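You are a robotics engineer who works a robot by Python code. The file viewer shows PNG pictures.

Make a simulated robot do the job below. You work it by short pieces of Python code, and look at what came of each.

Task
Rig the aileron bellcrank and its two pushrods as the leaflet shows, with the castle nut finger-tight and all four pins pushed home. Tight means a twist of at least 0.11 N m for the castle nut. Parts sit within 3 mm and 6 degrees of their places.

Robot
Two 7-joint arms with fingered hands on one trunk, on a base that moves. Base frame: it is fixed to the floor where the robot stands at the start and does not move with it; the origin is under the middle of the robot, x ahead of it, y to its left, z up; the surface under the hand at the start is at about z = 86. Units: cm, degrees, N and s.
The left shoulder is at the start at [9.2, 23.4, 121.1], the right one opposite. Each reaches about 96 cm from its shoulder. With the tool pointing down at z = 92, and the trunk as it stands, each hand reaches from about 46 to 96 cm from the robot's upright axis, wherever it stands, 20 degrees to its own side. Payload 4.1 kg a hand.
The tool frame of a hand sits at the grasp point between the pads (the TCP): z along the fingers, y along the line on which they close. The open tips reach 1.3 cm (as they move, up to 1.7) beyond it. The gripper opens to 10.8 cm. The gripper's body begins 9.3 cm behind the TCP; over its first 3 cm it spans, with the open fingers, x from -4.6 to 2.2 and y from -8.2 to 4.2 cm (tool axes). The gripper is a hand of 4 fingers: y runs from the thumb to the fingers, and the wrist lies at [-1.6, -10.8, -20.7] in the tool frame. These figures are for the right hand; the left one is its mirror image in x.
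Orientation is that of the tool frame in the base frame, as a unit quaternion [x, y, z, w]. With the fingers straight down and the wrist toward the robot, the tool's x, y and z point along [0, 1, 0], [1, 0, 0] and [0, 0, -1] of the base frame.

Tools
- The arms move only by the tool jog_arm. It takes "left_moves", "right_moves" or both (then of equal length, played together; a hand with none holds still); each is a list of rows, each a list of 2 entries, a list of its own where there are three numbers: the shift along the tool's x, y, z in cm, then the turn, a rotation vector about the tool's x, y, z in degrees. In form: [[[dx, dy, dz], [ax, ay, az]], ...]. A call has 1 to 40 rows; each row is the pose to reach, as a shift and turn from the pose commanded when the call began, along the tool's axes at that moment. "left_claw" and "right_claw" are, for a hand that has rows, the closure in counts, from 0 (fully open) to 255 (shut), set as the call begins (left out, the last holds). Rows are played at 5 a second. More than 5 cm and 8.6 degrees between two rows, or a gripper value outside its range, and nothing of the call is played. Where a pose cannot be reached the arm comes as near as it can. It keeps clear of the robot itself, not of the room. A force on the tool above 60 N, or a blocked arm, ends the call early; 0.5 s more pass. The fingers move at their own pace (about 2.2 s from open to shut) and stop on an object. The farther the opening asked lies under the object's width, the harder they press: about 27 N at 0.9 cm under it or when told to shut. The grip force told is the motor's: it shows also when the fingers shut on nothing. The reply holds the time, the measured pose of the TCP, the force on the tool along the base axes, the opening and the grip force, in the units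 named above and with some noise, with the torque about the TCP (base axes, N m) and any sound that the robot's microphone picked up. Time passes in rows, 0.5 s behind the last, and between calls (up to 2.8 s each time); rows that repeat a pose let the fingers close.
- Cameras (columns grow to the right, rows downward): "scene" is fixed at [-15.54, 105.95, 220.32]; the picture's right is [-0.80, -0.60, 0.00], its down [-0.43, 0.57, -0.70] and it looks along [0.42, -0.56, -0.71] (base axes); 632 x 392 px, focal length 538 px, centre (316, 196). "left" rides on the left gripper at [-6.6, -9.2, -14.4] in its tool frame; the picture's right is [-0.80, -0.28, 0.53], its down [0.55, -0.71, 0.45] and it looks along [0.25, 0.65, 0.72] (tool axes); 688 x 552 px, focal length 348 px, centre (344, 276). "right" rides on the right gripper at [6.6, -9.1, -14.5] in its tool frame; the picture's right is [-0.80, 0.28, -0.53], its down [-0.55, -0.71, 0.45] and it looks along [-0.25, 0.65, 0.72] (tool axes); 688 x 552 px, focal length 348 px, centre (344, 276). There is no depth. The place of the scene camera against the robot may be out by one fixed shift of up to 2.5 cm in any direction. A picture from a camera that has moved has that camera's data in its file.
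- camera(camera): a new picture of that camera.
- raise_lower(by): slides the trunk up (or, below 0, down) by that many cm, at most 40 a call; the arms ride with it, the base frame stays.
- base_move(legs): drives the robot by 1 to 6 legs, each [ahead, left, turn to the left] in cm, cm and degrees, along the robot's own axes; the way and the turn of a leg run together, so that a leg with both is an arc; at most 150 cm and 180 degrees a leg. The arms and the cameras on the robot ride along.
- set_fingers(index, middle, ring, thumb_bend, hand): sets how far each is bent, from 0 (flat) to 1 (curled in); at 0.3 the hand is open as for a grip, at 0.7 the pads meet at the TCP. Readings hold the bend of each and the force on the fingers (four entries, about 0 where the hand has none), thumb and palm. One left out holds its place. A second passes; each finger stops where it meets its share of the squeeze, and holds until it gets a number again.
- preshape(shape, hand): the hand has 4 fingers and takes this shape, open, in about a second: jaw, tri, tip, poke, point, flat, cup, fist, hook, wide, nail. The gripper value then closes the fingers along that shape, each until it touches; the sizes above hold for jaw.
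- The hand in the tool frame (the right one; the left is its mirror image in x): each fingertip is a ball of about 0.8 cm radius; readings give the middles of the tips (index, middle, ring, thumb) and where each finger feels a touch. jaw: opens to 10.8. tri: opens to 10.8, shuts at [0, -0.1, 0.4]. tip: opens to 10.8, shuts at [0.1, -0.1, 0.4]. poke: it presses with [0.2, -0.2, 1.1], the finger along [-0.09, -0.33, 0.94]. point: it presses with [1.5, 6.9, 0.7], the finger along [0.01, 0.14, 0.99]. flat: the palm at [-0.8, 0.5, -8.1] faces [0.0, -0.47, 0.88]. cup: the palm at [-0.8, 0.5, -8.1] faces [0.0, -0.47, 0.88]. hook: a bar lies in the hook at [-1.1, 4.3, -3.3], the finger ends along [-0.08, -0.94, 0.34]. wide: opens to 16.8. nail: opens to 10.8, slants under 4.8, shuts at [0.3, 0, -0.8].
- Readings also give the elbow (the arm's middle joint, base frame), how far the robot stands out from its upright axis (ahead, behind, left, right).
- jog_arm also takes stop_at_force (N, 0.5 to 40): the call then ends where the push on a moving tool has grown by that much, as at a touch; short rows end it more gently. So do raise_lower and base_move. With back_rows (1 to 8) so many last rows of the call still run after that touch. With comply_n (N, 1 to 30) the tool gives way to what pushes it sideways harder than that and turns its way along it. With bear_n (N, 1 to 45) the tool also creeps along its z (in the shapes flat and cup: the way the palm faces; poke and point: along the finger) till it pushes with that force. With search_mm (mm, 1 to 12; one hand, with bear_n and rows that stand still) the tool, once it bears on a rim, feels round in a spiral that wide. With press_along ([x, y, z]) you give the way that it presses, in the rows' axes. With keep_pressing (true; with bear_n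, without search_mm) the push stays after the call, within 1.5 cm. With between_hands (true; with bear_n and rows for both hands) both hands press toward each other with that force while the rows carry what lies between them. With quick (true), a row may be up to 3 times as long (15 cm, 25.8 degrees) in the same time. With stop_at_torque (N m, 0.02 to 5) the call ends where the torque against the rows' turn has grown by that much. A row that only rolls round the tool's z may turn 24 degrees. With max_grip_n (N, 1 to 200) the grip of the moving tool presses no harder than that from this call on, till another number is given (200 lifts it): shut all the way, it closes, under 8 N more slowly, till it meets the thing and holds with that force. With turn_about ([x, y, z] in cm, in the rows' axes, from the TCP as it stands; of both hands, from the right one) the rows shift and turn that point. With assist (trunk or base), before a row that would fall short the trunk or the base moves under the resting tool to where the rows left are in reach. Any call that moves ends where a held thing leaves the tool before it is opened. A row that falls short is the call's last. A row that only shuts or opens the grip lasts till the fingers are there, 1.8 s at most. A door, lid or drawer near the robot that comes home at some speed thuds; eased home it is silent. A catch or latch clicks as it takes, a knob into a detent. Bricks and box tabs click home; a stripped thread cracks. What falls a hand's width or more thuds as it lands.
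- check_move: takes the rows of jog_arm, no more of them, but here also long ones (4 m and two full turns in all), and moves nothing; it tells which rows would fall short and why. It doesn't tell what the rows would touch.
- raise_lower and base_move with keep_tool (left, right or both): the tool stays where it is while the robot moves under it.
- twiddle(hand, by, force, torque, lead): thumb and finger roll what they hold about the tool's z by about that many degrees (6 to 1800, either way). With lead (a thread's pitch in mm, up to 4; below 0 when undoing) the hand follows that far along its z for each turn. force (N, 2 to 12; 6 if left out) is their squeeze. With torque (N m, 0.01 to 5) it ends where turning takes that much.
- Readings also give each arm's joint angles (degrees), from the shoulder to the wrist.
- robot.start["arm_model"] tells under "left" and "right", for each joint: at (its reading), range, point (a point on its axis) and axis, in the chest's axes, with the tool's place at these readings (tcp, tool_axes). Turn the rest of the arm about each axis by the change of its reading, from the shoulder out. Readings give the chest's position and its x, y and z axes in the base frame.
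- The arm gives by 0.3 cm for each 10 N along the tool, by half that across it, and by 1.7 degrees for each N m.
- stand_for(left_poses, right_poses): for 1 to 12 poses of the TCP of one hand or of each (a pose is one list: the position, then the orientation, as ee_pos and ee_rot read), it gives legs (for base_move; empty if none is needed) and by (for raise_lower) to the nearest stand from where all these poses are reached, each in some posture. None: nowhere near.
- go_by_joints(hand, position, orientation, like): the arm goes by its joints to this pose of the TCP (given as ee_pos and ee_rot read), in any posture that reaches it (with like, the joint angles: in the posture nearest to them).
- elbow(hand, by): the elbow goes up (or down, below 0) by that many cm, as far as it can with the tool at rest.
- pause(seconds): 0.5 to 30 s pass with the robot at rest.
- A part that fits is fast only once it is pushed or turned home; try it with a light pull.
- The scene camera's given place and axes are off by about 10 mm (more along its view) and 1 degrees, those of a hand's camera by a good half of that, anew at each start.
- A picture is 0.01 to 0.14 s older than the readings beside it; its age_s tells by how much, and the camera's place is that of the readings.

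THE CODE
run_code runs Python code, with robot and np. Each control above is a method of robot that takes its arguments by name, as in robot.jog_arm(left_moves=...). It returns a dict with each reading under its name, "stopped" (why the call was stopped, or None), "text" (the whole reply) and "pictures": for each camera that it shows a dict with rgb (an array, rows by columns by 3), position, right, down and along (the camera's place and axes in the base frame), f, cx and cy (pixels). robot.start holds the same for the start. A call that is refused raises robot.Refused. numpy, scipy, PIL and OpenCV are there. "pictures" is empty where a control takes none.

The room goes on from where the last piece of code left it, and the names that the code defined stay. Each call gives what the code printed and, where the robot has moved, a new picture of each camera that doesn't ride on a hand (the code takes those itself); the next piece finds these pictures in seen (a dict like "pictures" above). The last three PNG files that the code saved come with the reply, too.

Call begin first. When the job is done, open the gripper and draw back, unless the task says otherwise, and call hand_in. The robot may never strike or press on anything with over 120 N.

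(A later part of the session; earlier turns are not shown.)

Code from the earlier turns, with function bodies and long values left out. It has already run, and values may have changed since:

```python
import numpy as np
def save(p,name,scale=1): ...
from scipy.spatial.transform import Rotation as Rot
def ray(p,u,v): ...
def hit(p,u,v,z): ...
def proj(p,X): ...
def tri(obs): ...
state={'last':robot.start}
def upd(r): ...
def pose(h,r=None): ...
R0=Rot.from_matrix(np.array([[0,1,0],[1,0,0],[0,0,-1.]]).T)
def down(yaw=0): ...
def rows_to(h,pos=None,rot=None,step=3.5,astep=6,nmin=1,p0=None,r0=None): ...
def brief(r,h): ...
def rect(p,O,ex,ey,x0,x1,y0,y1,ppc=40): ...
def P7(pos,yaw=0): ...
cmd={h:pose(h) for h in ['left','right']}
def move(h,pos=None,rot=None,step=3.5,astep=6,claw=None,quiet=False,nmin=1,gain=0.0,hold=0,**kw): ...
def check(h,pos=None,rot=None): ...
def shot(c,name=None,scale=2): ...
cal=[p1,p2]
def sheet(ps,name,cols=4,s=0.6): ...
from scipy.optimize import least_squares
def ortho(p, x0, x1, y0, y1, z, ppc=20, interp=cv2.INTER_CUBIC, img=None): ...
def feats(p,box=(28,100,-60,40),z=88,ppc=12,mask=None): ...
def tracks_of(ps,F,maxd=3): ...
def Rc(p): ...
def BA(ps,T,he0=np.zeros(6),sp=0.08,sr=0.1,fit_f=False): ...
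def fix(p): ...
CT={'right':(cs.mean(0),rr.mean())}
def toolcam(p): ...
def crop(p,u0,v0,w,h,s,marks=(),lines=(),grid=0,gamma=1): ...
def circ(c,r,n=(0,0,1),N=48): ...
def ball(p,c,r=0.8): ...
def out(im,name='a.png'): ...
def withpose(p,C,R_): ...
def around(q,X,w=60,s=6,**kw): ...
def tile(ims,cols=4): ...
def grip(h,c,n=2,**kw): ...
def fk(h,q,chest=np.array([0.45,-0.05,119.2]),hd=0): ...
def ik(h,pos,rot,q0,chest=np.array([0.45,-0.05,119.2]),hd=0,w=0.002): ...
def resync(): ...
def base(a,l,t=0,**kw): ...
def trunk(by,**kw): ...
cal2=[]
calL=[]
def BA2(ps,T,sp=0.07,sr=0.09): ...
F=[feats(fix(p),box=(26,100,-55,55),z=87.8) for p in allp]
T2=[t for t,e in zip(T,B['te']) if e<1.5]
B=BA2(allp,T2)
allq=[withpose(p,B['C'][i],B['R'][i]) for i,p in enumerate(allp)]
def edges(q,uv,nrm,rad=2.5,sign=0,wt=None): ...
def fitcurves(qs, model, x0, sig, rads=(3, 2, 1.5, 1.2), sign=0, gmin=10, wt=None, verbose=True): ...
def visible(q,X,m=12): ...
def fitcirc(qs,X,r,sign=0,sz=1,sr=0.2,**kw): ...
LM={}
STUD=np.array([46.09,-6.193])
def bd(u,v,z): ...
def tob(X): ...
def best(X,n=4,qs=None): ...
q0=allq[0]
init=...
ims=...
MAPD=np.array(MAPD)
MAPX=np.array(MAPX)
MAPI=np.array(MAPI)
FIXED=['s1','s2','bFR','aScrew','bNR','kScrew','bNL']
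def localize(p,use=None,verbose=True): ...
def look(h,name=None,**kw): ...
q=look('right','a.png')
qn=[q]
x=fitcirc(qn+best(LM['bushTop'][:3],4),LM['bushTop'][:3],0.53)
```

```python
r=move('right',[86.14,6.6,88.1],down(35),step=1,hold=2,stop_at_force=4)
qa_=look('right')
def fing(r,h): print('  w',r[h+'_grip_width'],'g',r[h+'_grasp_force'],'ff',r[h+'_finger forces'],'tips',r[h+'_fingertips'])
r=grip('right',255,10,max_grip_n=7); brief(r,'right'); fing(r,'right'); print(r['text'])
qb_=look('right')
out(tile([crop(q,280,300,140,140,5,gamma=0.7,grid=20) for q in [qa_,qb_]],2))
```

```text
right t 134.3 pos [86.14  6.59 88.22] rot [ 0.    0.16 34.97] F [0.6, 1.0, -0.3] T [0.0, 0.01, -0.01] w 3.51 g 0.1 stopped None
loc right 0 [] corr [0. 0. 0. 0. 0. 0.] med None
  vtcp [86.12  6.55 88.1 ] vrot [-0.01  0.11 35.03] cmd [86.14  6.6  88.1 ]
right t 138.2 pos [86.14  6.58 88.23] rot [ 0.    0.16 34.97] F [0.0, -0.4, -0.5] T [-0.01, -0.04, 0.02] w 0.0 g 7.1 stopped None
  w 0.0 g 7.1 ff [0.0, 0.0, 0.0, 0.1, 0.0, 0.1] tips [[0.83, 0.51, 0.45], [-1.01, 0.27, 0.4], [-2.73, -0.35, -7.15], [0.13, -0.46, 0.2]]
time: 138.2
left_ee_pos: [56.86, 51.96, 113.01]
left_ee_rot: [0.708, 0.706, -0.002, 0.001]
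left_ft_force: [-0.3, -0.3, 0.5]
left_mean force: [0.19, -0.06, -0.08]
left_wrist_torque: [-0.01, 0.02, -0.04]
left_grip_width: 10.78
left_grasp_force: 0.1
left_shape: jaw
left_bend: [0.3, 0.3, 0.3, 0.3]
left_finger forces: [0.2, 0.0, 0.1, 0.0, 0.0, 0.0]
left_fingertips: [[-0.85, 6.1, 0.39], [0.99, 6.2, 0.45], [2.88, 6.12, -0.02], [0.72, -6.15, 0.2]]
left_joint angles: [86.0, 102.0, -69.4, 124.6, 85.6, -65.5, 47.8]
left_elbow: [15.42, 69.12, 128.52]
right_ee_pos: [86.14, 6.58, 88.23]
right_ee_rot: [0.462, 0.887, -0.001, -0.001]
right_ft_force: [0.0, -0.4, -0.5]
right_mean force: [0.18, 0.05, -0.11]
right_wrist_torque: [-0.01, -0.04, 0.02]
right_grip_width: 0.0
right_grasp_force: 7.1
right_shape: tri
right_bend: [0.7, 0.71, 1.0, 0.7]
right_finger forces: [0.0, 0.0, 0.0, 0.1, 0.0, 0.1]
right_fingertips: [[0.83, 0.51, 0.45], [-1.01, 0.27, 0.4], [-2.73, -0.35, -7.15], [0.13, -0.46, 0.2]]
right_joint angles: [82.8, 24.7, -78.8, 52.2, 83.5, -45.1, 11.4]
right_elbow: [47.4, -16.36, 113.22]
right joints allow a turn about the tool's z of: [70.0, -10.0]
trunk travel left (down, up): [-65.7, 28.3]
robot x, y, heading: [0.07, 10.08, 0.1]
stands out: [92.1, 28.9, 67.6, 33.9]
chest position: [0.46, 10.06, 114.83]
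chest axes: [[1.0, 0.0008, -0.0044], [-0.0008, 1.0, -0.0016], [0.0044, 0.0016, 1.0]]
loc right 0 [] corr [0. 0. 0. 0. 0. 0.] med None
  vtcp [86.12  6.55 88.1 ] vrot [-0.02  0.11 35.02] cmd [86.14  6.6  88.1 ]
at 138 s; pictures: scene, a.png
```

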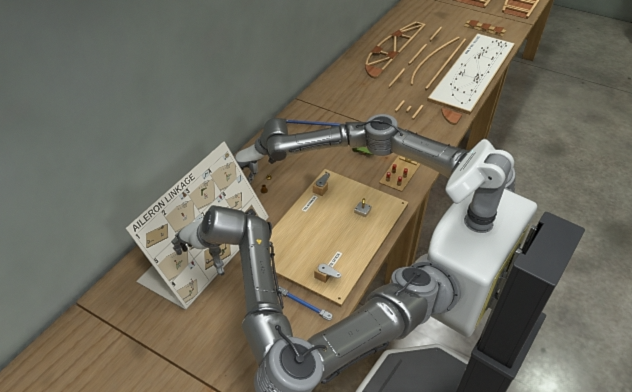

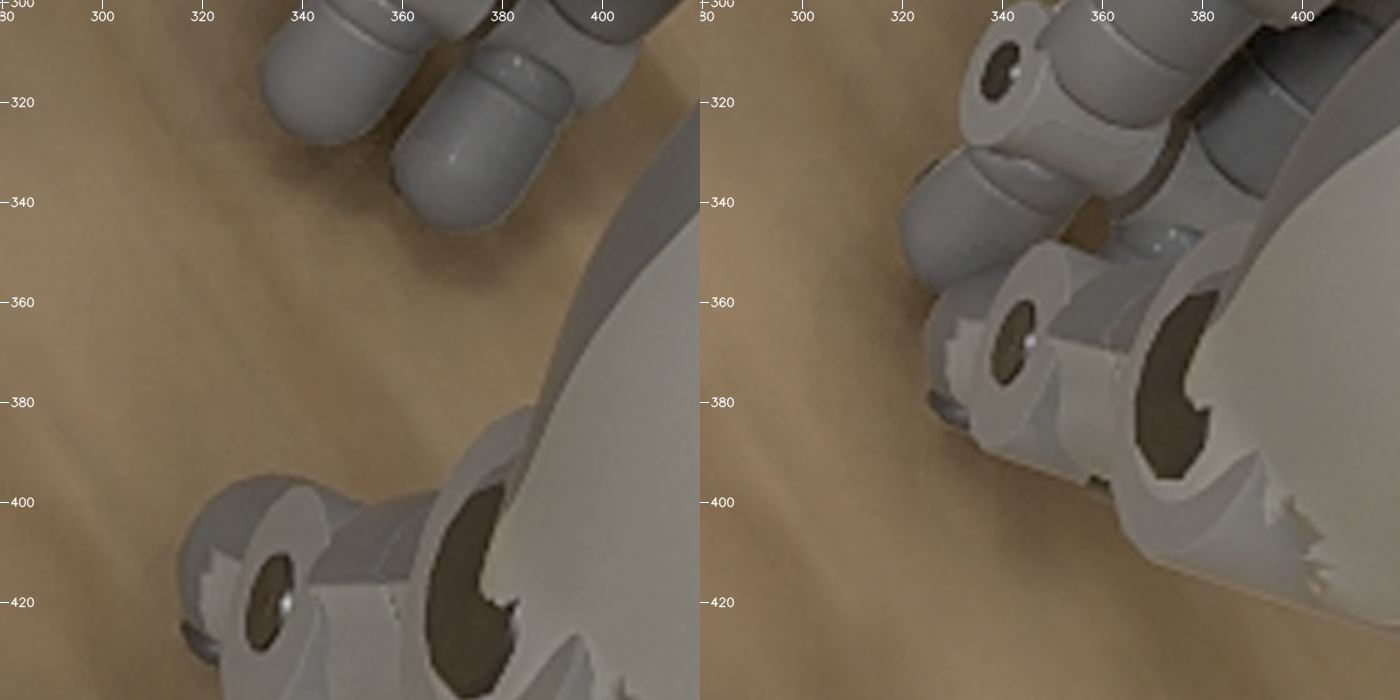

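```python
save(qa_,'a.png',2)
s=shot('scene'); out(crop(s,220,130,110,90,10,gamma=0.7),'b.png')
```

```text
at 138 s; pictures: a.png, b.png
```

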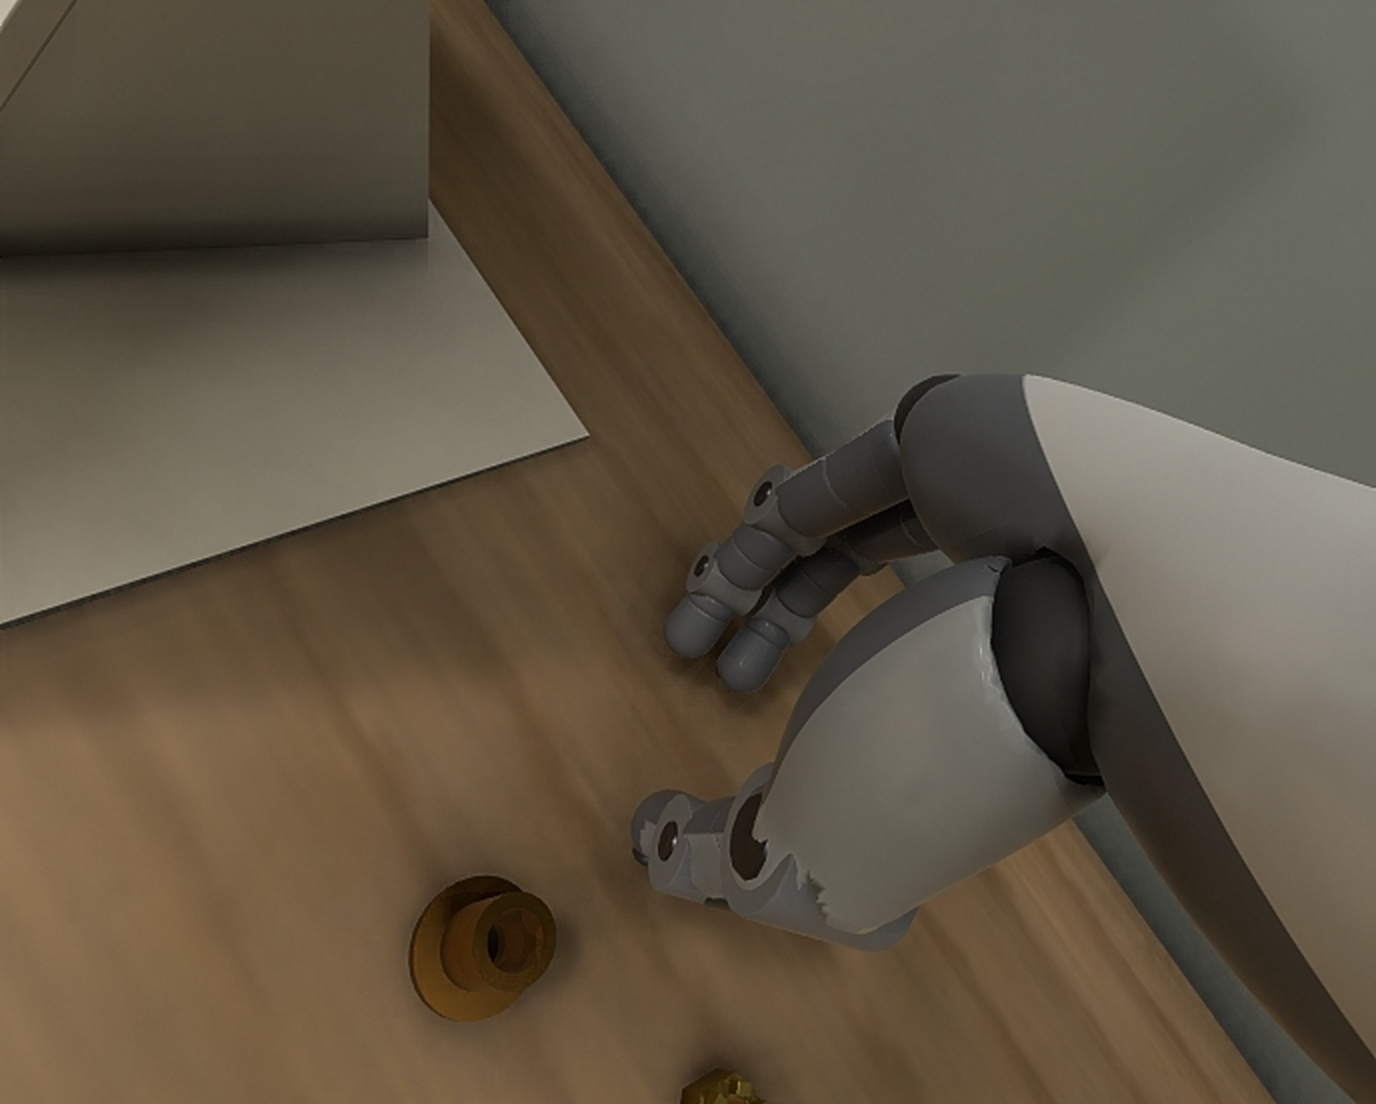

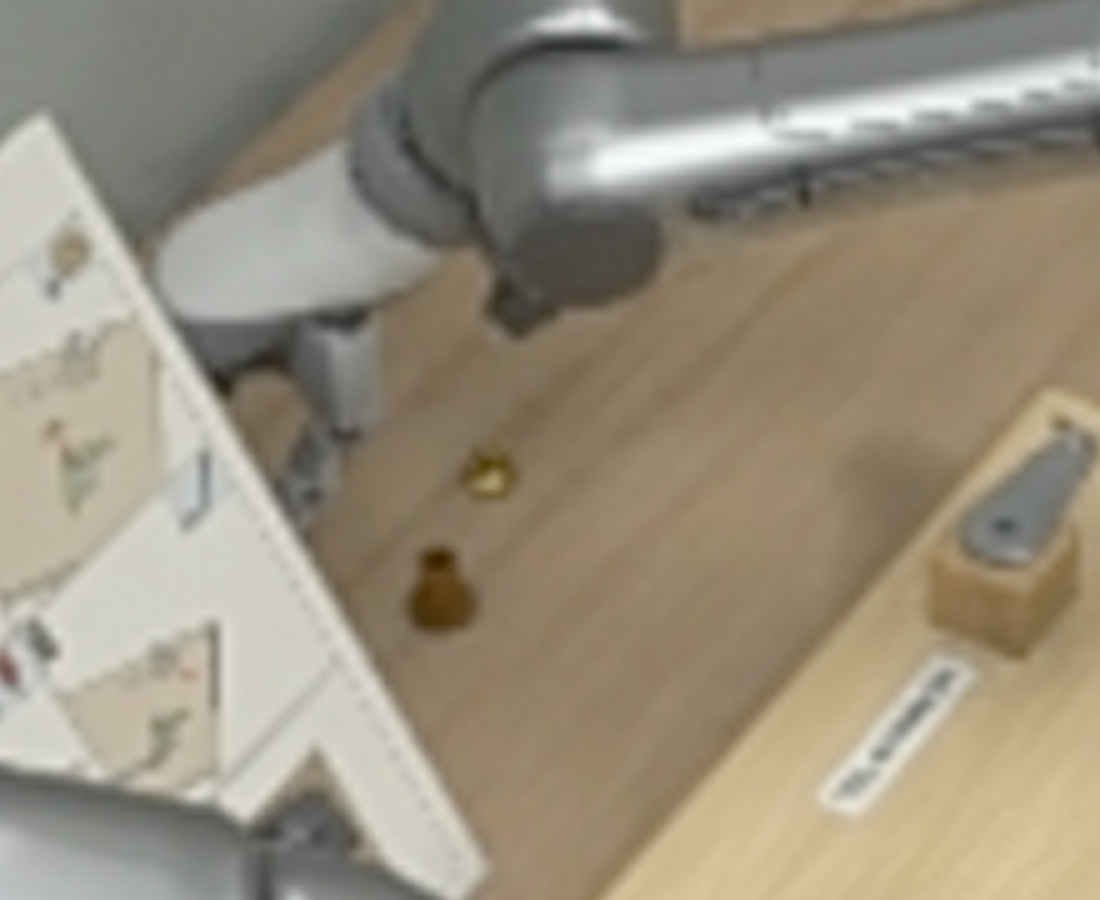

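```python
r=grip('right',150,6)
r=move('right',[86.14,6.6,94],down(35),step=2,hold=1)
X=hit(qa_,515/2-.5,941/2-.5,88.5); print(X)
q1=look('right')
r=move('right',[X[0]-2,X[1]-3,94],down(35),step=2,hold=2); q2=look('right','b.png')
x=fitcurves([qa_,q1,q2],lambda x,q:[circ(x[:3],0.8),circ(x[:3],0.53)],X,[1,1,0.1]); bush=x
out(tile([around(q,x[:3]-[0,0,1],90,5,gamma=0.7,lines=[proj(q,circ(x[:3],0.53)),proj(q,circ(x[:3],0.8)),proj(q,circ([x[0],x[1],86.47],1.3))]) for q in [qa_,q1,q2]],3))
```

```text
right t 141.6 pos [86.18  6.42 94.16] rot [ 0.    0.16 34.97] F [0.1, -0.1, -0.1] T [-0.02, 0.0, -0.01] w 4.28 g 0.0 stopped None
[79.76  5.08 88.5 ]
loc right 0 [] corr [0. 0. 0. 0. 0. 0.] med None
  vtcp [86.22  6.46 94.21] vrot [-0.05  0.05 34.99] cmd [86.14  6.6  94.  ]
right t 143.2 pos [77.56  1.97 94.05] rot [-0.08  0.08 34.97] F [-0.8, 0.3, 1.1] T [0.0, 0.02, 0.02] w 4.28 g 0.0 stopped None
loc right 0 [] corr [0. 0. 0. 0. 0. 0.] med None
  vtcp [77.54  1.9  94.01] vrot [-0.15 -0.02 34.91] cmd [77.76  2.08 94.  ]
fit [79.829, 5.057, 88.355] med 0.31 n 188
at 143 s; pictures: scene, b.png, a.png
```

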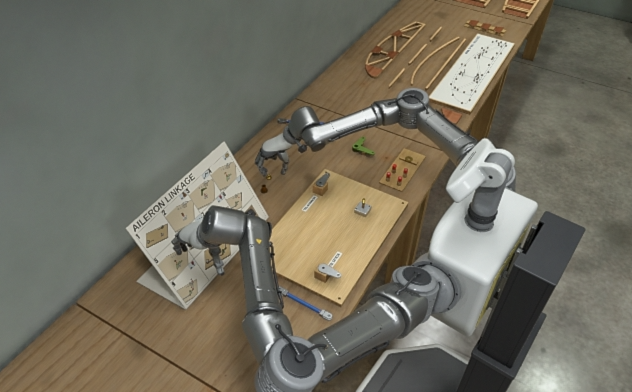

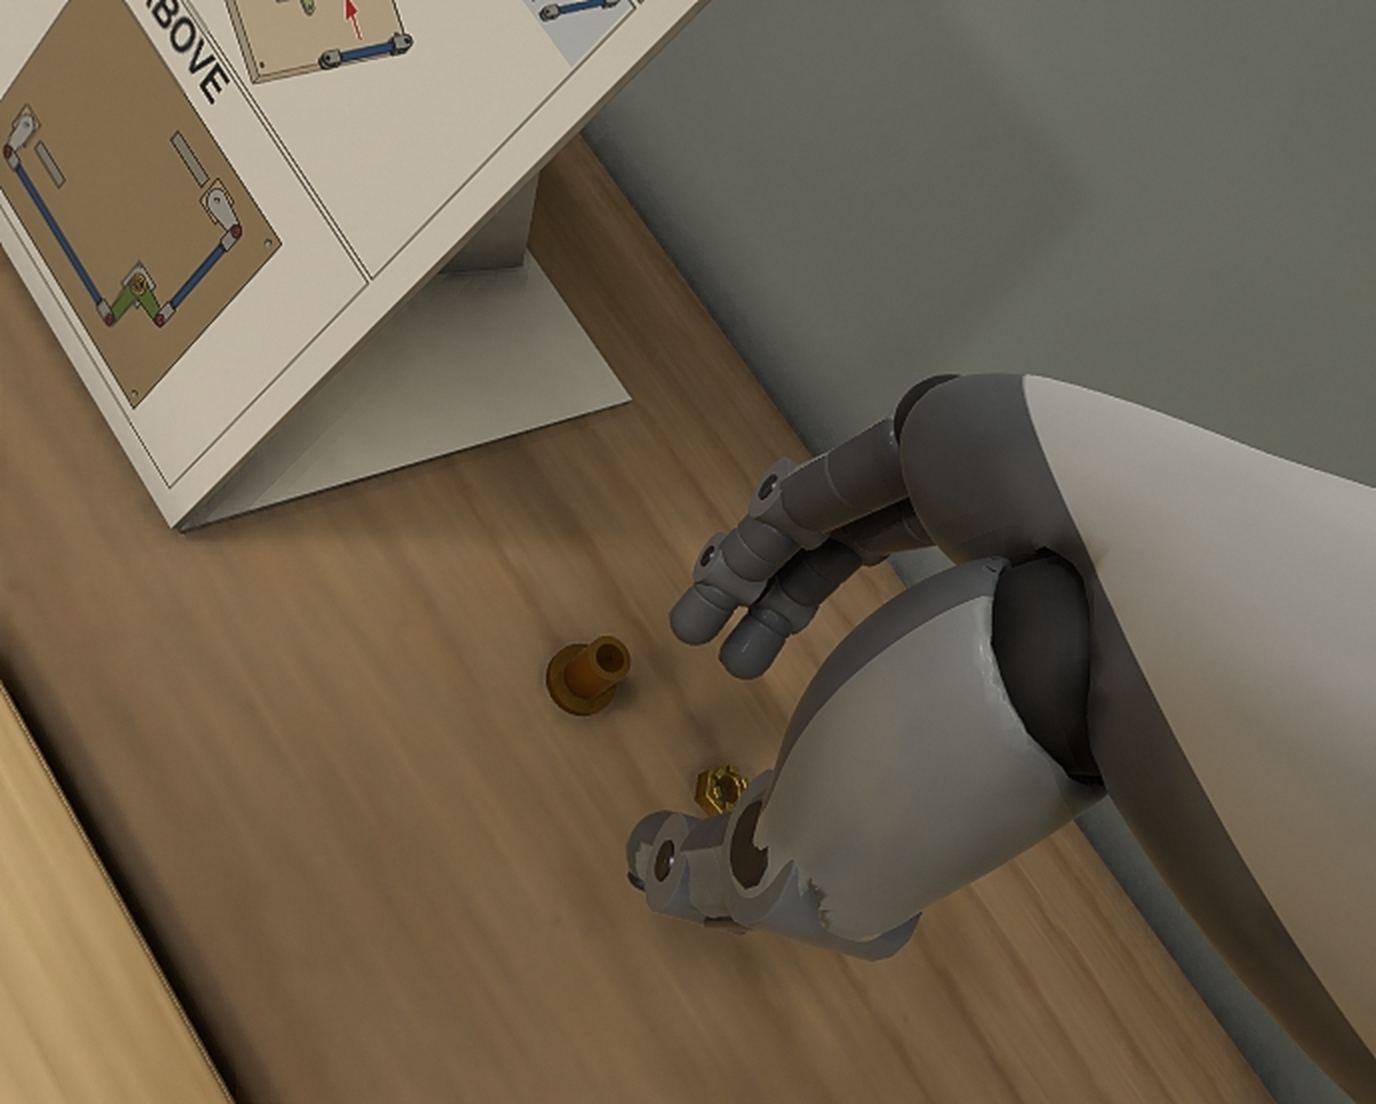

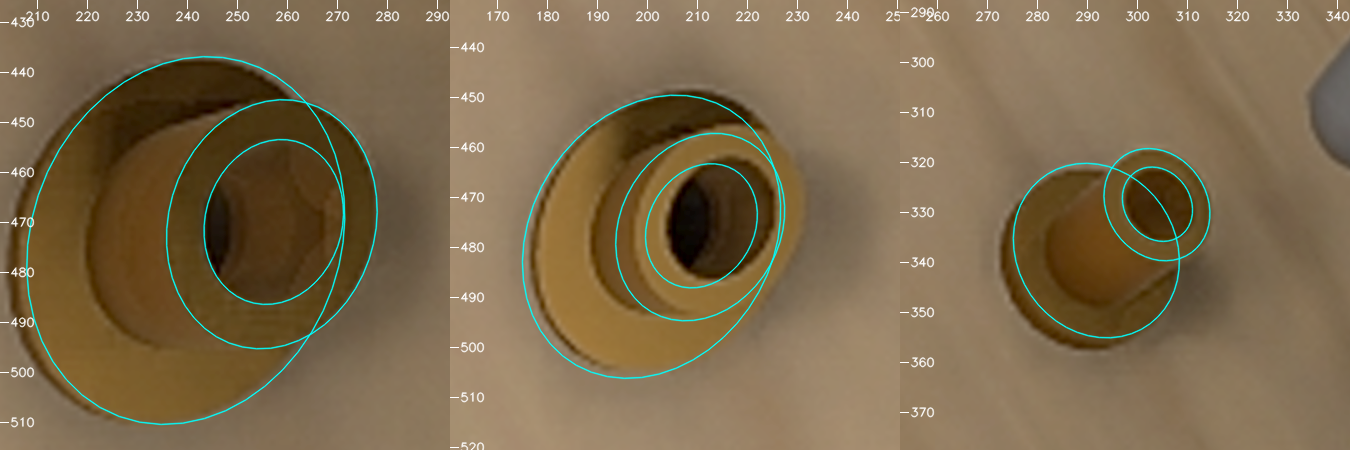

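```python
r=move('right',[79.75,5.0,92],down(35),step=2,hold=3); q3=look('right')
x=fitcurves([q3],lambda x,q:[circ(x[:3],0.8),circ(x[:3],0.53)],[79.83,5.05,88.5],[1,1,0.01])
d=x-q3['vtcp']; print('rel',d)
tgt=cmd['right'][0]+d-0.16*down(35).apply([0,1,0]); tgt[2]=88.1; print(tgt)
r=move('right',tgt,down(35),step=1,hold=2,stop_at_force=4)
q4=look('right')
x2=x
out(tile([around(q,x[:3]-[0,0,1],140,5,gamma=0.7,lines=[proj(q,circ(x[:3],0.53)),proj(q,circ(x[:3],0.8)),proj(q,circ([x[0],x[1],86.47],1.3))]) for q in [q3,q4]],2))
```

```text
right t 144.5 pos [79.76  4.86 92.18] rot [ 0.    0.16 34.97] F [0.2, 0.1, 0.0] T [0.0, 0.02, 0.01] w 4.28 g 0.0 stopped None
loc right 5 [] corr [-0.    0.03  0.08  0.06  0.02 -0.08] med 2.76
  vtcp [79.7   4.82 92.13] vrot [-0.1   0.12 35.02] cmd [79.75  5.   92.  ]
fit [79.868, 5.03, 88.498] med 0.13 n 82
rel [ 0.17  0.21 -3.63]
[79.79  5.11 88.1 ]
right t 146.6 pos [79.72  4.97 88.2 ] rot [ 0.    0.16 34.97] F [-0.5, -0.3, 0.8] T [0.01, 0.0, -0.02] w 4.28 g 0.1 stopped None
loc right 2 [] corr [-0.02 -0.02 -0.03  0.01  0.04 -0.04] med 0.07
  vtcp [79.73  4.89 88.22] vrot [-0.06  0.08 34.95] cmd [79.79  5.11 88.1 ]
at 147 s; pictures: scene, a.png
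```

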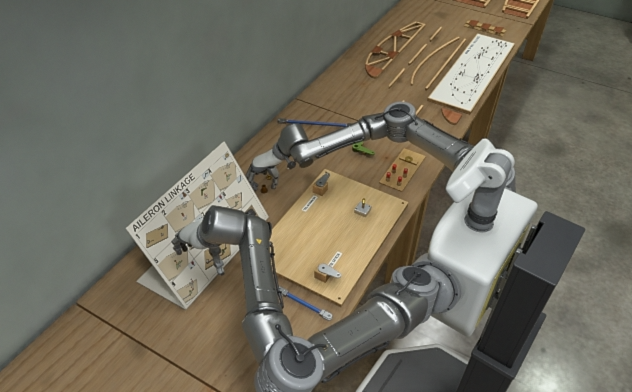

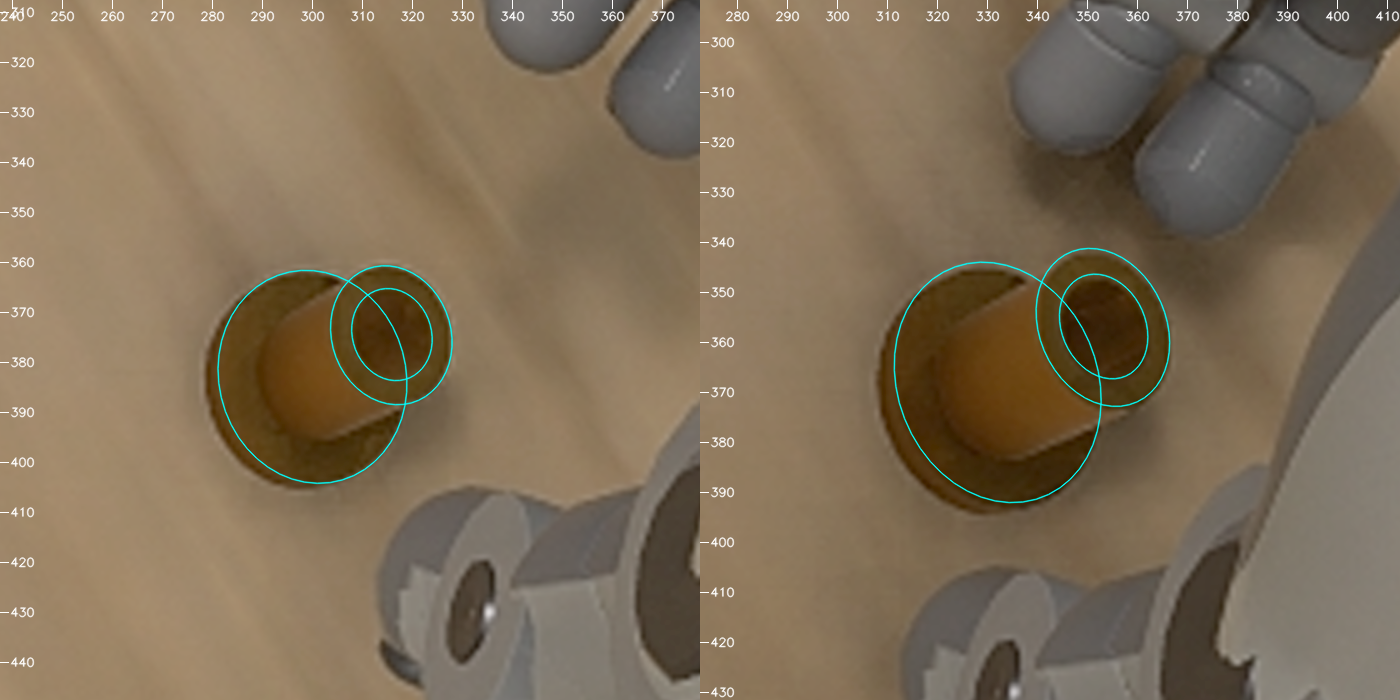

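```python
r=grip('right',255,10,max_grip_n=7); brief(r,'right'); fing(r,'right')
qa_=toolcam(shot('right'))
r=move('right',cmd['right'][0]+[0,0,3],step=0.8,hold=2); fing(r,'right')
qb_=toolcam(shot('right'))
def bushmodel(c,ax=(0,0,1)):
    ax=np.array(ax,float); ax/=np.linalg.norm(ax); c=np.array(c)
    return [circ(c,0.8,ax),circ(c,0.53,ax),circ(c+ax*2.05,1.3,ax),circ(c+ax*2.45,1.3,ax)]
out(tile([crop(q,290,310,110,110,6.5,gamma=0.7,grid=20,lines=[proj(q,c) for c in bushmodel([0,0.16,-0.28])]) for q in [qa_,qb_]],2))
```

```text
right t 150.3 pos [79.72  4.95 88.21] rot [ 0.    0.16 34.97] F [0.0, -0.8, 0.8] T [-0.04, -0.02, 0.0] w 0.65 g 5.3 stopped None
  w 0.65 g 5.3 ff [1.8, 3.3, 0.0, 0.0, 4.6, 0.0] tips [[0.96, 1.25, 0.42], [-1.0, 0.97, 0.4], [-2.73, -0.46, -6.92], [0.09, -1.07, 0.39]]
right t 152.0 pos [79.63  4.89 91.21] rot [ 0.    0.16 34.97] F [0.0, -0.4, -0.7] T [-0.02, -0.01, -0.01] w 0.66 g 5.0 stopped None
  w 0.66 g 5.0 ff [1.8, 3.2, 0.1, 0.0, 4.6, 0.0] tips [[0.96, 1.25, 0.42], [-1.07, 1.11, 0.41], [-2.73, -0.46, -6.92], [0.09, -1.07, 0.39]]
at 152 s; pictures: scene, a.png
```

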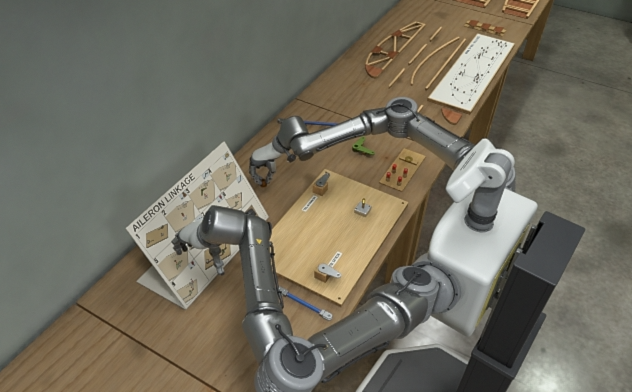

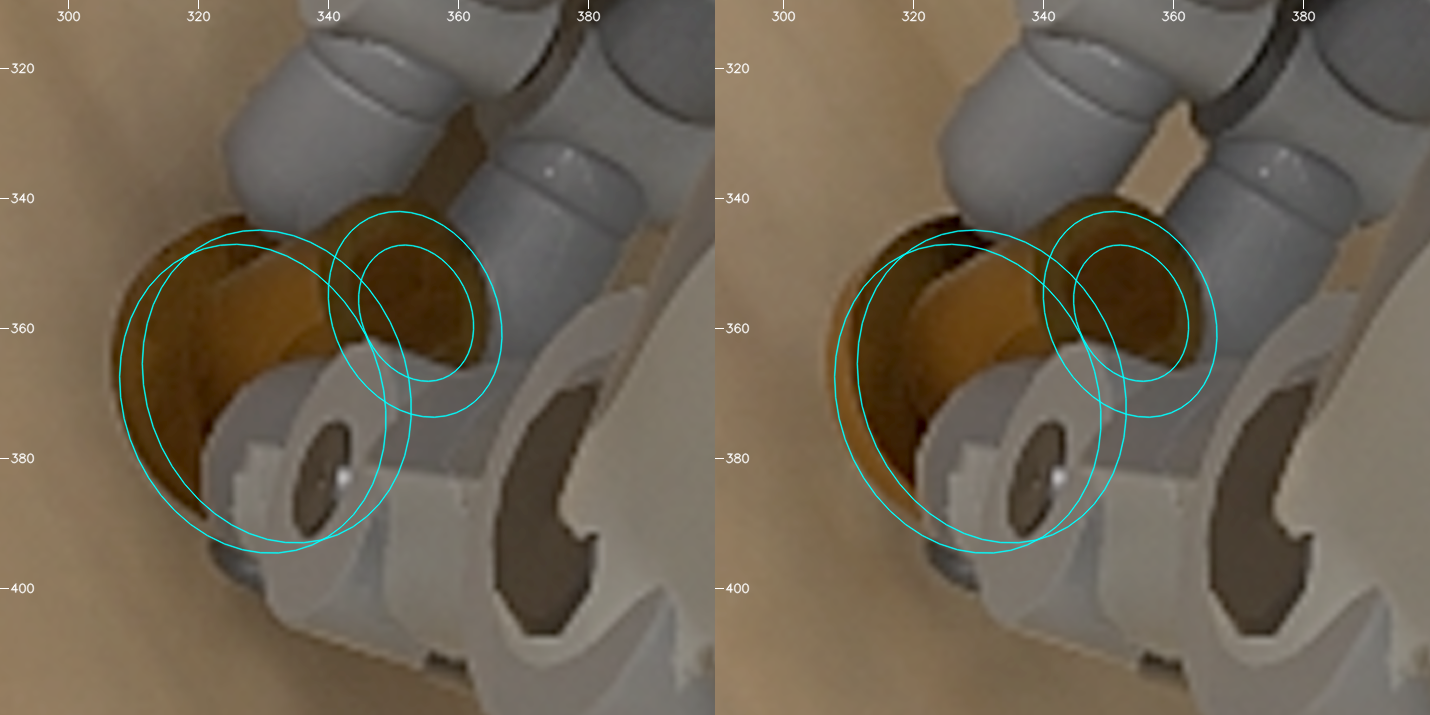

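```python
r=move('right',[79,3,102],step=2.5)
r=move('right',[66,-4,106],down(25),step=2.5,hold=1)
r=trunk(5); r=base(-15,-10); fing(r,'right')
def chest(): 
    r=state['last']; return np.array(r['chest position'])+[0.4,0,0], r['robot x, y, heading'][2]
def observer(h,target,campos,pix,rolls=range(-180,180,5),n=5,q0=None):
    tc=toolcam(dict(cam=h,f=347.9)); _,d=ray(tc,*pix); w=np.array(target,float)-campos; w/=np.linalg.norm(w)
    Ra=Rot.align_vectors([w],[d])[0]; res=[]
    q0=np.array(state['last'][h+'_joint angles']) if q0 is None else q0
    for ro in rolls:
        R_=Rot.from_rotvec(w*np.radians(ro))*Ra; pos=np.array(campos)-R_.apply(tc['position'])
        tz=R_.apply([0,0,1])
        if tz[2]>-0.3: continue
        qq,e,m=ik(h,pos,R_,q0,*chest())
        if e<0.05: res.append((ro,pos,R_,qq,m))
    return res
res=observer('left',[46.1,-6.2,94],np.array([46,14,102.]),(590,120),range(-180,180,10))
for ro,pos,R_,qq,m in res: print(ro,pos,'z',R_.apply([0,0,1]),'y',R_.apply([0,1,0]),qq.round(0),round(m),'wrist',pos+R_.apply([1.6,-10.8,-20.7]))
```

```text
right t 153.7 pos [ 78.97   2.9  102.16] rot [ 0.    0.16 34.97] F [-0.1, 0.4, -0.2] T [0.02, 0.03, 0.01] w 0.75 g 5.2 stopped None
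right t 155.8 pos [ 65.96  -4.11 106.17] rot [-0.24  0.08 25.07] F [0.3, -0.1, -0.2] T [-0.02, 0.03, 0.01] w 0.75 g 5.0 stopped None
trunk [0.38, 10.0, 119.7] None
base [-14.99, 0.03, 0.1] None
  w 0.96 g 5.8 ff [2.1, 3.7, 0.1, 0.1, 4.4, 0.0] tips [[0.91, 1.36, 0.47], [-0.96, 0.99, 0.35], [-2.67, -0.36, -7.08], [0.13, -1.23, 0.31]]
-180 [42.27  7.23 87.2 ] z [-0.68 -0.54 -0.5 ] y [ 0.73 -0.41 -0.54] [ 58.  50. -64.  97. 108. -55.  47.] 47 wrist [ 48.19  24.1  102.31]
-170 [44.29  7.42 86.76] z [-0.62 -0.5  -0.6 ] y [ 0.78 -0.46 -0.42] [ 63.  51. -72.  96. 109. -47.  38.] 48 wrist [ 48.75  23.94 102.72]
-160 [46.35  7.47 86.64] z [-0.54 -0.46 -0.7 ] y [ 0.81 -0.51 -0.29] [ 59.  49. -66.  96. 101. -48.  33.] 48 wrist [ 49.23  23.74 103.21]
-150 [48.41  7.4  86.86] z [-0.45 -0.43 -0.78] y [ 0.81 -0.56 -0.16] [ 71.  51. -84.  95. 110. -33.  22.] 49 wrist [ 49.61  23.52 103.78]
-140 [50.4   7.19 87.41] z [-0.35 -0.41 -0.85] y [ 0.79 -0.61 -0.03] [ 65.  50. -74.  95.  99. -36.  19.] 49 wrist [ 49.87  23.28 104.39]
-130 [52.25  6.86 88.27] z [-0.23 -0.39 -0.89] y [ 0.74 -0.66  0.09] [ 74.  51. -86.  95. 105. -24.  10.] 49 wrist [ 50.02  23.02 105.04]
-120 [53.92  6.41 89.42] z [-0.11 -0.37 -0.92] y [ 0.68 -0.71  0.21] [ 67.  51. -76.  96.  93. -27.   8.] 48 wrist [ 50.05  22.76 105.71]
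-110 [55.35  5.86 90.81] z [ 0.02 -0.37 -0.93] y [ 0.59 -0.75  0.31] [ 75.  52. -88.  96.  98. -14.   1.] 48 wrist [ 49.94  22.5  106.36]
-100 [56.49  5.23 92.42] z [ 0.14 -0.38 -0.92] y [ 0.48 -0.78  0.4 ] [ 56.  47. -59.  97.  81. -31.  -6.] 47 wrist [ 49.72  22.25 107.  ]
-90 [57.32  4.54 94.19] z [ 0.27 -0.39 -0.88] y [ 0.36 -0.81  0.46] [ 68.  51. -76.  98.  84. -13.  -9.] 46 wrist [ 49.39  22.01 107.58]
-80 [57.8   3.8  96.06] z [ 0.38 -0.41 -0.83] y [ 0.23 -0.83  0.51] [ 69.  52. -78. 100.  82.  -8. -15.] 44 wrist [ 48.95  21.81 108.1 ]
-70 [57.93  3.04 97.98] z [ 0.48 -0.43 -0.76] y [ 0.09 -0.84  0.54] [ 71.  53. -83. 101.  70.   0. -11.] 43 wrist [ 48.41  21.63 108.54]
-60 [57.7   2.28 99.89] z [ 0.57 -0.47 -0.68] y [-0.05 -0.84  0.54] [ 69.  53. -81. 101.  58.   4.  -9.] 43 wrist [ 47.81  21.49 108.89]
-50 [ 57.11   1.55 101.74] z [ 0.64 -0.51 -0.58] y [-0.19 -0.83  0.52] [ 67.  53. -80. 102.  51.   7. -12.] 42 wrist [ 47.15  21.39 109.14]
-40 [ 56.19   0.86 103.46] z [ 0.69 -0.55 -0.47] y [-0.33 -0.82  0.47] [ 65.  53. -78. 103.  44.  11. -16.] 41 wrist [ 46.45  21.33 109.28]
-30 [ 54.96   0.24 105.01] z [ 0.72 -0.59 -0.36] y [-0.45 -0.79  0.41] [ 65.  54. -78. 104.  41.  14. -22.] 40 wrist [ 45.73  21.32 109.3 ]
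170 [40.38  6.92 87.97] z [-0.71 -0.59 -0.38] y [ 0.66 -0.37 -0.66] [ 57.  51. -64.  98. 112. -57.  53.] 46 wrist [ 47.56  24.22 102.  ]
at 161 s; pictures: scene
```

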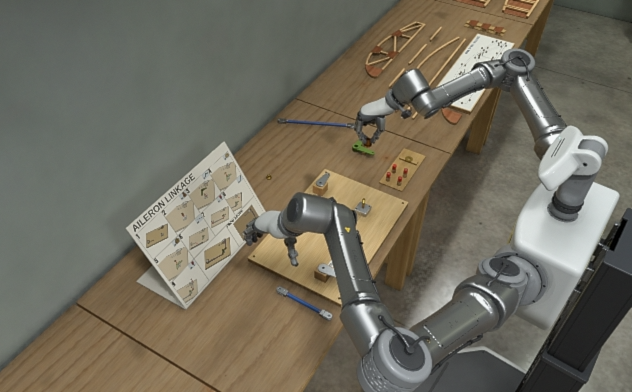

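```python
qc_=toolcam(shot('right'))
out(tile([crop(q,290,310,110,110,6.5,gamma=0.7,grid=20,lines=[proj(q,c) for c in bushmodel([0.1,0.28,-0.28])]) for q in [qb_,qc_]],2))
r=upd(robot.preshape(shape='fist',hand='left'))
res=observer('left',[46.1,-6.2,94],np.array([39,13,103.]),(590,120),range(-180,180,10))
for ro,pos,R_,qq,m in res: print(ro,pos,'z',R_.apply([0,0,1]),'y',R_.apply([0,1,0]),qq.round(0),round(m),'wrist',pos+R_.apply([1.6,-10.8,-20.7]))
```

```text
-150 [35.71  4.75 88.86] z [-0.47 -0.79 -0.39] y [ 0.72 -0.09 -0.69] [ 52.  59. -69. 122.  81. -40.  98.] 22 wrist [ 36.87  23.11 103.33]
-140 [37.35  5.73 88.06] z [-0.46 -0.73 -0.5 ] y [ 0.81 -0.11 -0.58] [ 53.  59. -71. 121.  76. -40.  93.] 23 wrist [ 37.52  23.21 103.63]
-130 [39.15  6.63 87.57] z [-0.42 -0.67 -0.61] y [ 0.88 -0.14 -0.46] [ 61.  61. -82. 120.  69. -33.  92.] 24 wrist [ 38.11  23.25 104.02]
-120 [41.06  7.42 87.4 ] z [-0.37 -0.61 -0.7 ] y [ 0.93 -0.18 -0.33] [ 62.  60. -84. 119.  62. -32.  89.] 25 wrist [ 38.64  23.22 104.49]
-110 [43.02  8.06 87.57] z [-0.3  -0.54 -0.78] y [ 0.95 -0.23 -0.2 ] [ 65.  60. -87. 117.  54. -29.  88.] 27 wrist [ 39.1   23.13 105.04]
-100 [44.97  8.55 88.06] z [-0.21 -0.48 -0.85] y [ 0.95 -0.29 -0.07] [ 65.  60. -88. 116.  46. -29.  85.] 28 wrist [ 39.45  22.98 105.64]
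-90 [46.86  8.88 88.86] z [-0.11 -0.42 -0.9 ] y [ 0.93 -0.36  0.05] [ 63.  60. -84. 115.  41. -30.  80.] 29 wrist [ 39.7   22.78 106.27]
-80 [48.61  9.02 89.95] z [-0.   -0.36 -0.93] y [ 0.89 -0.43  0.16] [ 58.  58. -76. 115.  37. -33.  70.] 29 wrist [ 39.84  22.52 106.93]
-70 [50.19  8.97 91.29] z [ 0.11 -0.32 -0.94] y [ 0.82 -0.5   0.27] [ 59.  58. -78. 114.  29. -31.  69.] 30 wrist [ 39.86  22.23 107.58]
-60 [51.54  8.74 92.84] z [ 0.23 -0.28 -0.93] y [ 0.74 -0.57  0.35] [ 58.  58. -76. 113.  23. -30.  64.] 31 wrist [ 39.77  21.9  108.2 ]
-50 [52.63  8.34 94.56] z [ 0.35 -0.25 -0.9 ] y [ 0.64 -0.64  0.42] [ 42.  47. -51. 115.  31. -42.  32.] 29 wrist [ 39.56  21.55 108.79]
-40 [53.41  7.77 96.39] z [ 0.47 -0.23 -0.85] y [ 0.52 -0.71  0.47] [ 55.  56. -71. 112.  13. -29.  52.] 32 wrist [ 39.24  21.18 109.31]
-30 [53.87  7.05 98.28] z [ 0.58 -0.22 -0.79] y [ 0.4  -0.77  0.5 ] [ 54.  55. -69. 112.   6. -26.  48.] 32 wrist [ 38.82  20.82 109.76]
-20 [ 53.99   6.21 100.17] z [ 0.67 -0.22 -0.71] y [ 0.27 -0.82  0.51] [ 52.  54. -66. 113.   3. -25.  39.] 31 wrist [ 38.31  20.46 110.12]
-10 [ 53.76   5.27 102.  ] z [ 0.76 -0.23 -0.61] y [ 0.13 -0.86  0.49] [ 51.  53. -64. 113.  -2. -22.  34.] 31 wrist [ 37.74  20.13 110.38]
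0 [ 53.2    4.26 103.72] z [ 0.82 -0.26 -0.51] y [-0.   -0.89  0.45] [ 50.  52. -63. 113.  -7. -19.  28.] 31 wrist [ 37.11  19.83 110.53]
10 [ 52.33   3.21 105.27] z [ 0.87 -0.29 -0.4 ] y [-0.13 -0.91  0.39] [ 48.  51. -60. 114.  -8. -16.  18.] 30 wrist [ 36.45  19.56 110.57]
at 163 s; pictures: scene, a.png
```

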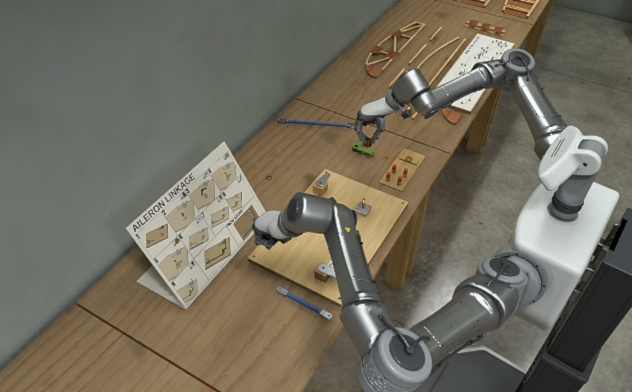

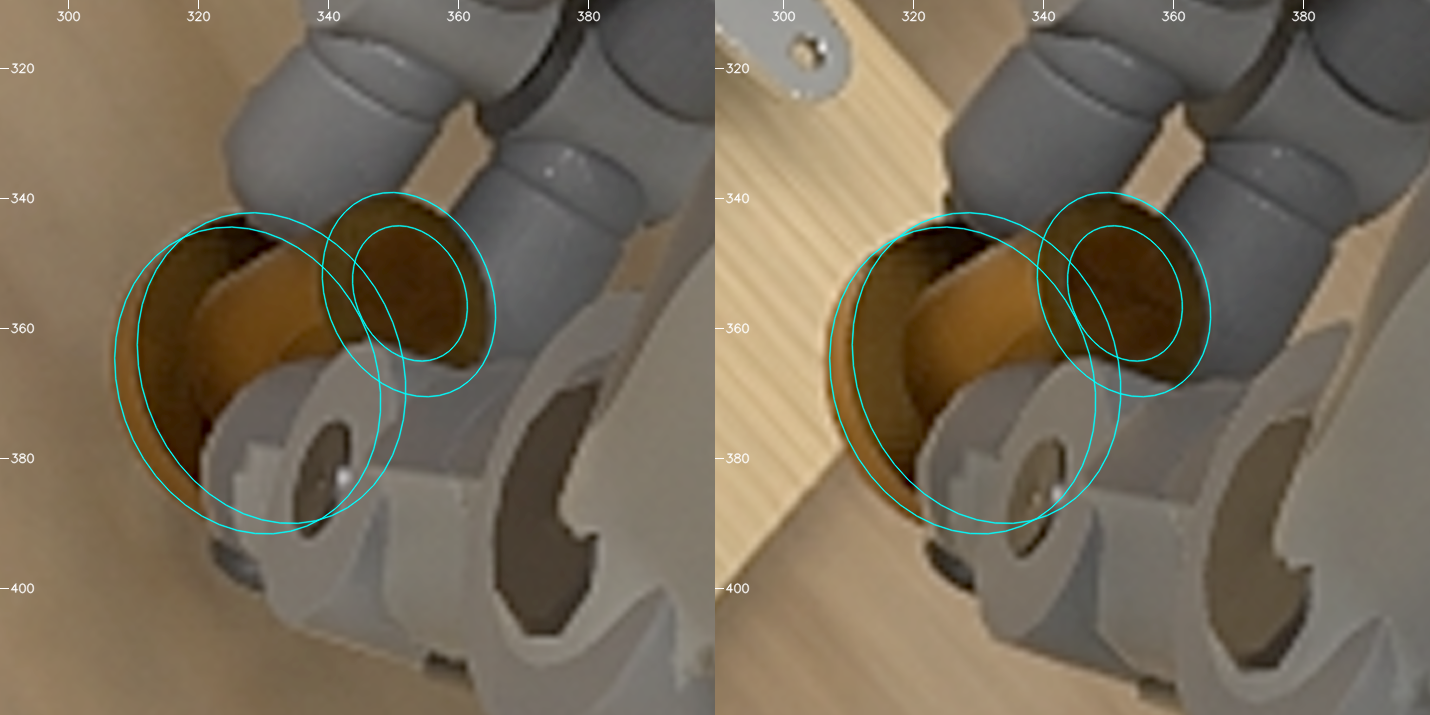

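```python
ro,OBS_pos,OBS_R,qq,m=[x for x in res if x[0]==-30][0]
print(check('left',OBS_pos+[0,4,5],OBS_R))
r=move('left',OBS_pos+[0,4,5],OBS_R); r=move('left',OBS_pos,OBS_R,hold=1)
bt=np.array([0.1,0.24,2.17])
tg=np.r_[STUD,94.3]-down(25).apply(bt)
r=move('right',tg+[0,0,4],down(25),step=2); r=move('right',tg,down(25),step=1.5,hold=3,stop_at_force=4)
qr=look('right'); ql=look('left','b.png')
def stud(): return [circ(np.r_[STUD,z],0.5) for z in (89.68,93.5)]
def tw(q,X): return q['vtcp']+q['vrot'].apply(X)
out(tile([around(q,np.r_[STUD,93.5],w,700/w,gamma=0.7,lines=[proj(q,c) for c in stud()]+[(proj(q,tw(qr,c)),(255,0,255)) for c in bushmodel([0.1,0.24,-0.28])]) for q,w in [(qr,140),(ql,200)]],2))
```

```text
True
left t 165.7 pos [ 53.86  11.15 102.99] rot [  5.41 -38.87 -54.23] F [0.6, 0.0, 0.0] T [0.02, 0.01, 0.04] w 0.0 g 0.0 stopped None
left t 166.8 pos [53.95  6.97 98.19] rot [  5.15 -39.11 -53.95] F [-0.1, -0.6, 0.5] T [0.0, 0.01, -0.02] w 0.0 g 0.1 stopped None
right t 168.8 pos [ 46.17  -6.34 100.49] rot [-0.16  0.16 24.91] F [0.4, -0.8, -0.9] T [-0.04, 0.05, -0.02] w 0.83 g 5.4 stopped None
right t 172.3 pos [46.06 -6.27 96.46] rot [-0.08  0.08 25.16] F [0.3, 0.2, -0.3] T [0.01, -0.01, 0.01] w 0.76 g 5.7 stopped None
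loc right 32 ['s1', 's2'] corr [-0.02 -0.    0.16  0.03  0.02  0.03] med 0.23
  vtcp [46.06 -6.31 96.45] vrot [-0.09  0.09 25.09] cmd [45.91 -6.39 96.47]
loc left 35 ['s1', 'bFR', 'aScrew'] corr [-0.09 -0.01 -0.08  0.03  0.02  0.  ] med 0.24
  vtcp [53.91  7.12 98.05] vrot [  5.24 -39.04 -53.98] cmd [53.87  7.05 98.28]
at 172 s; pictures: scene, b.png, a.png
```

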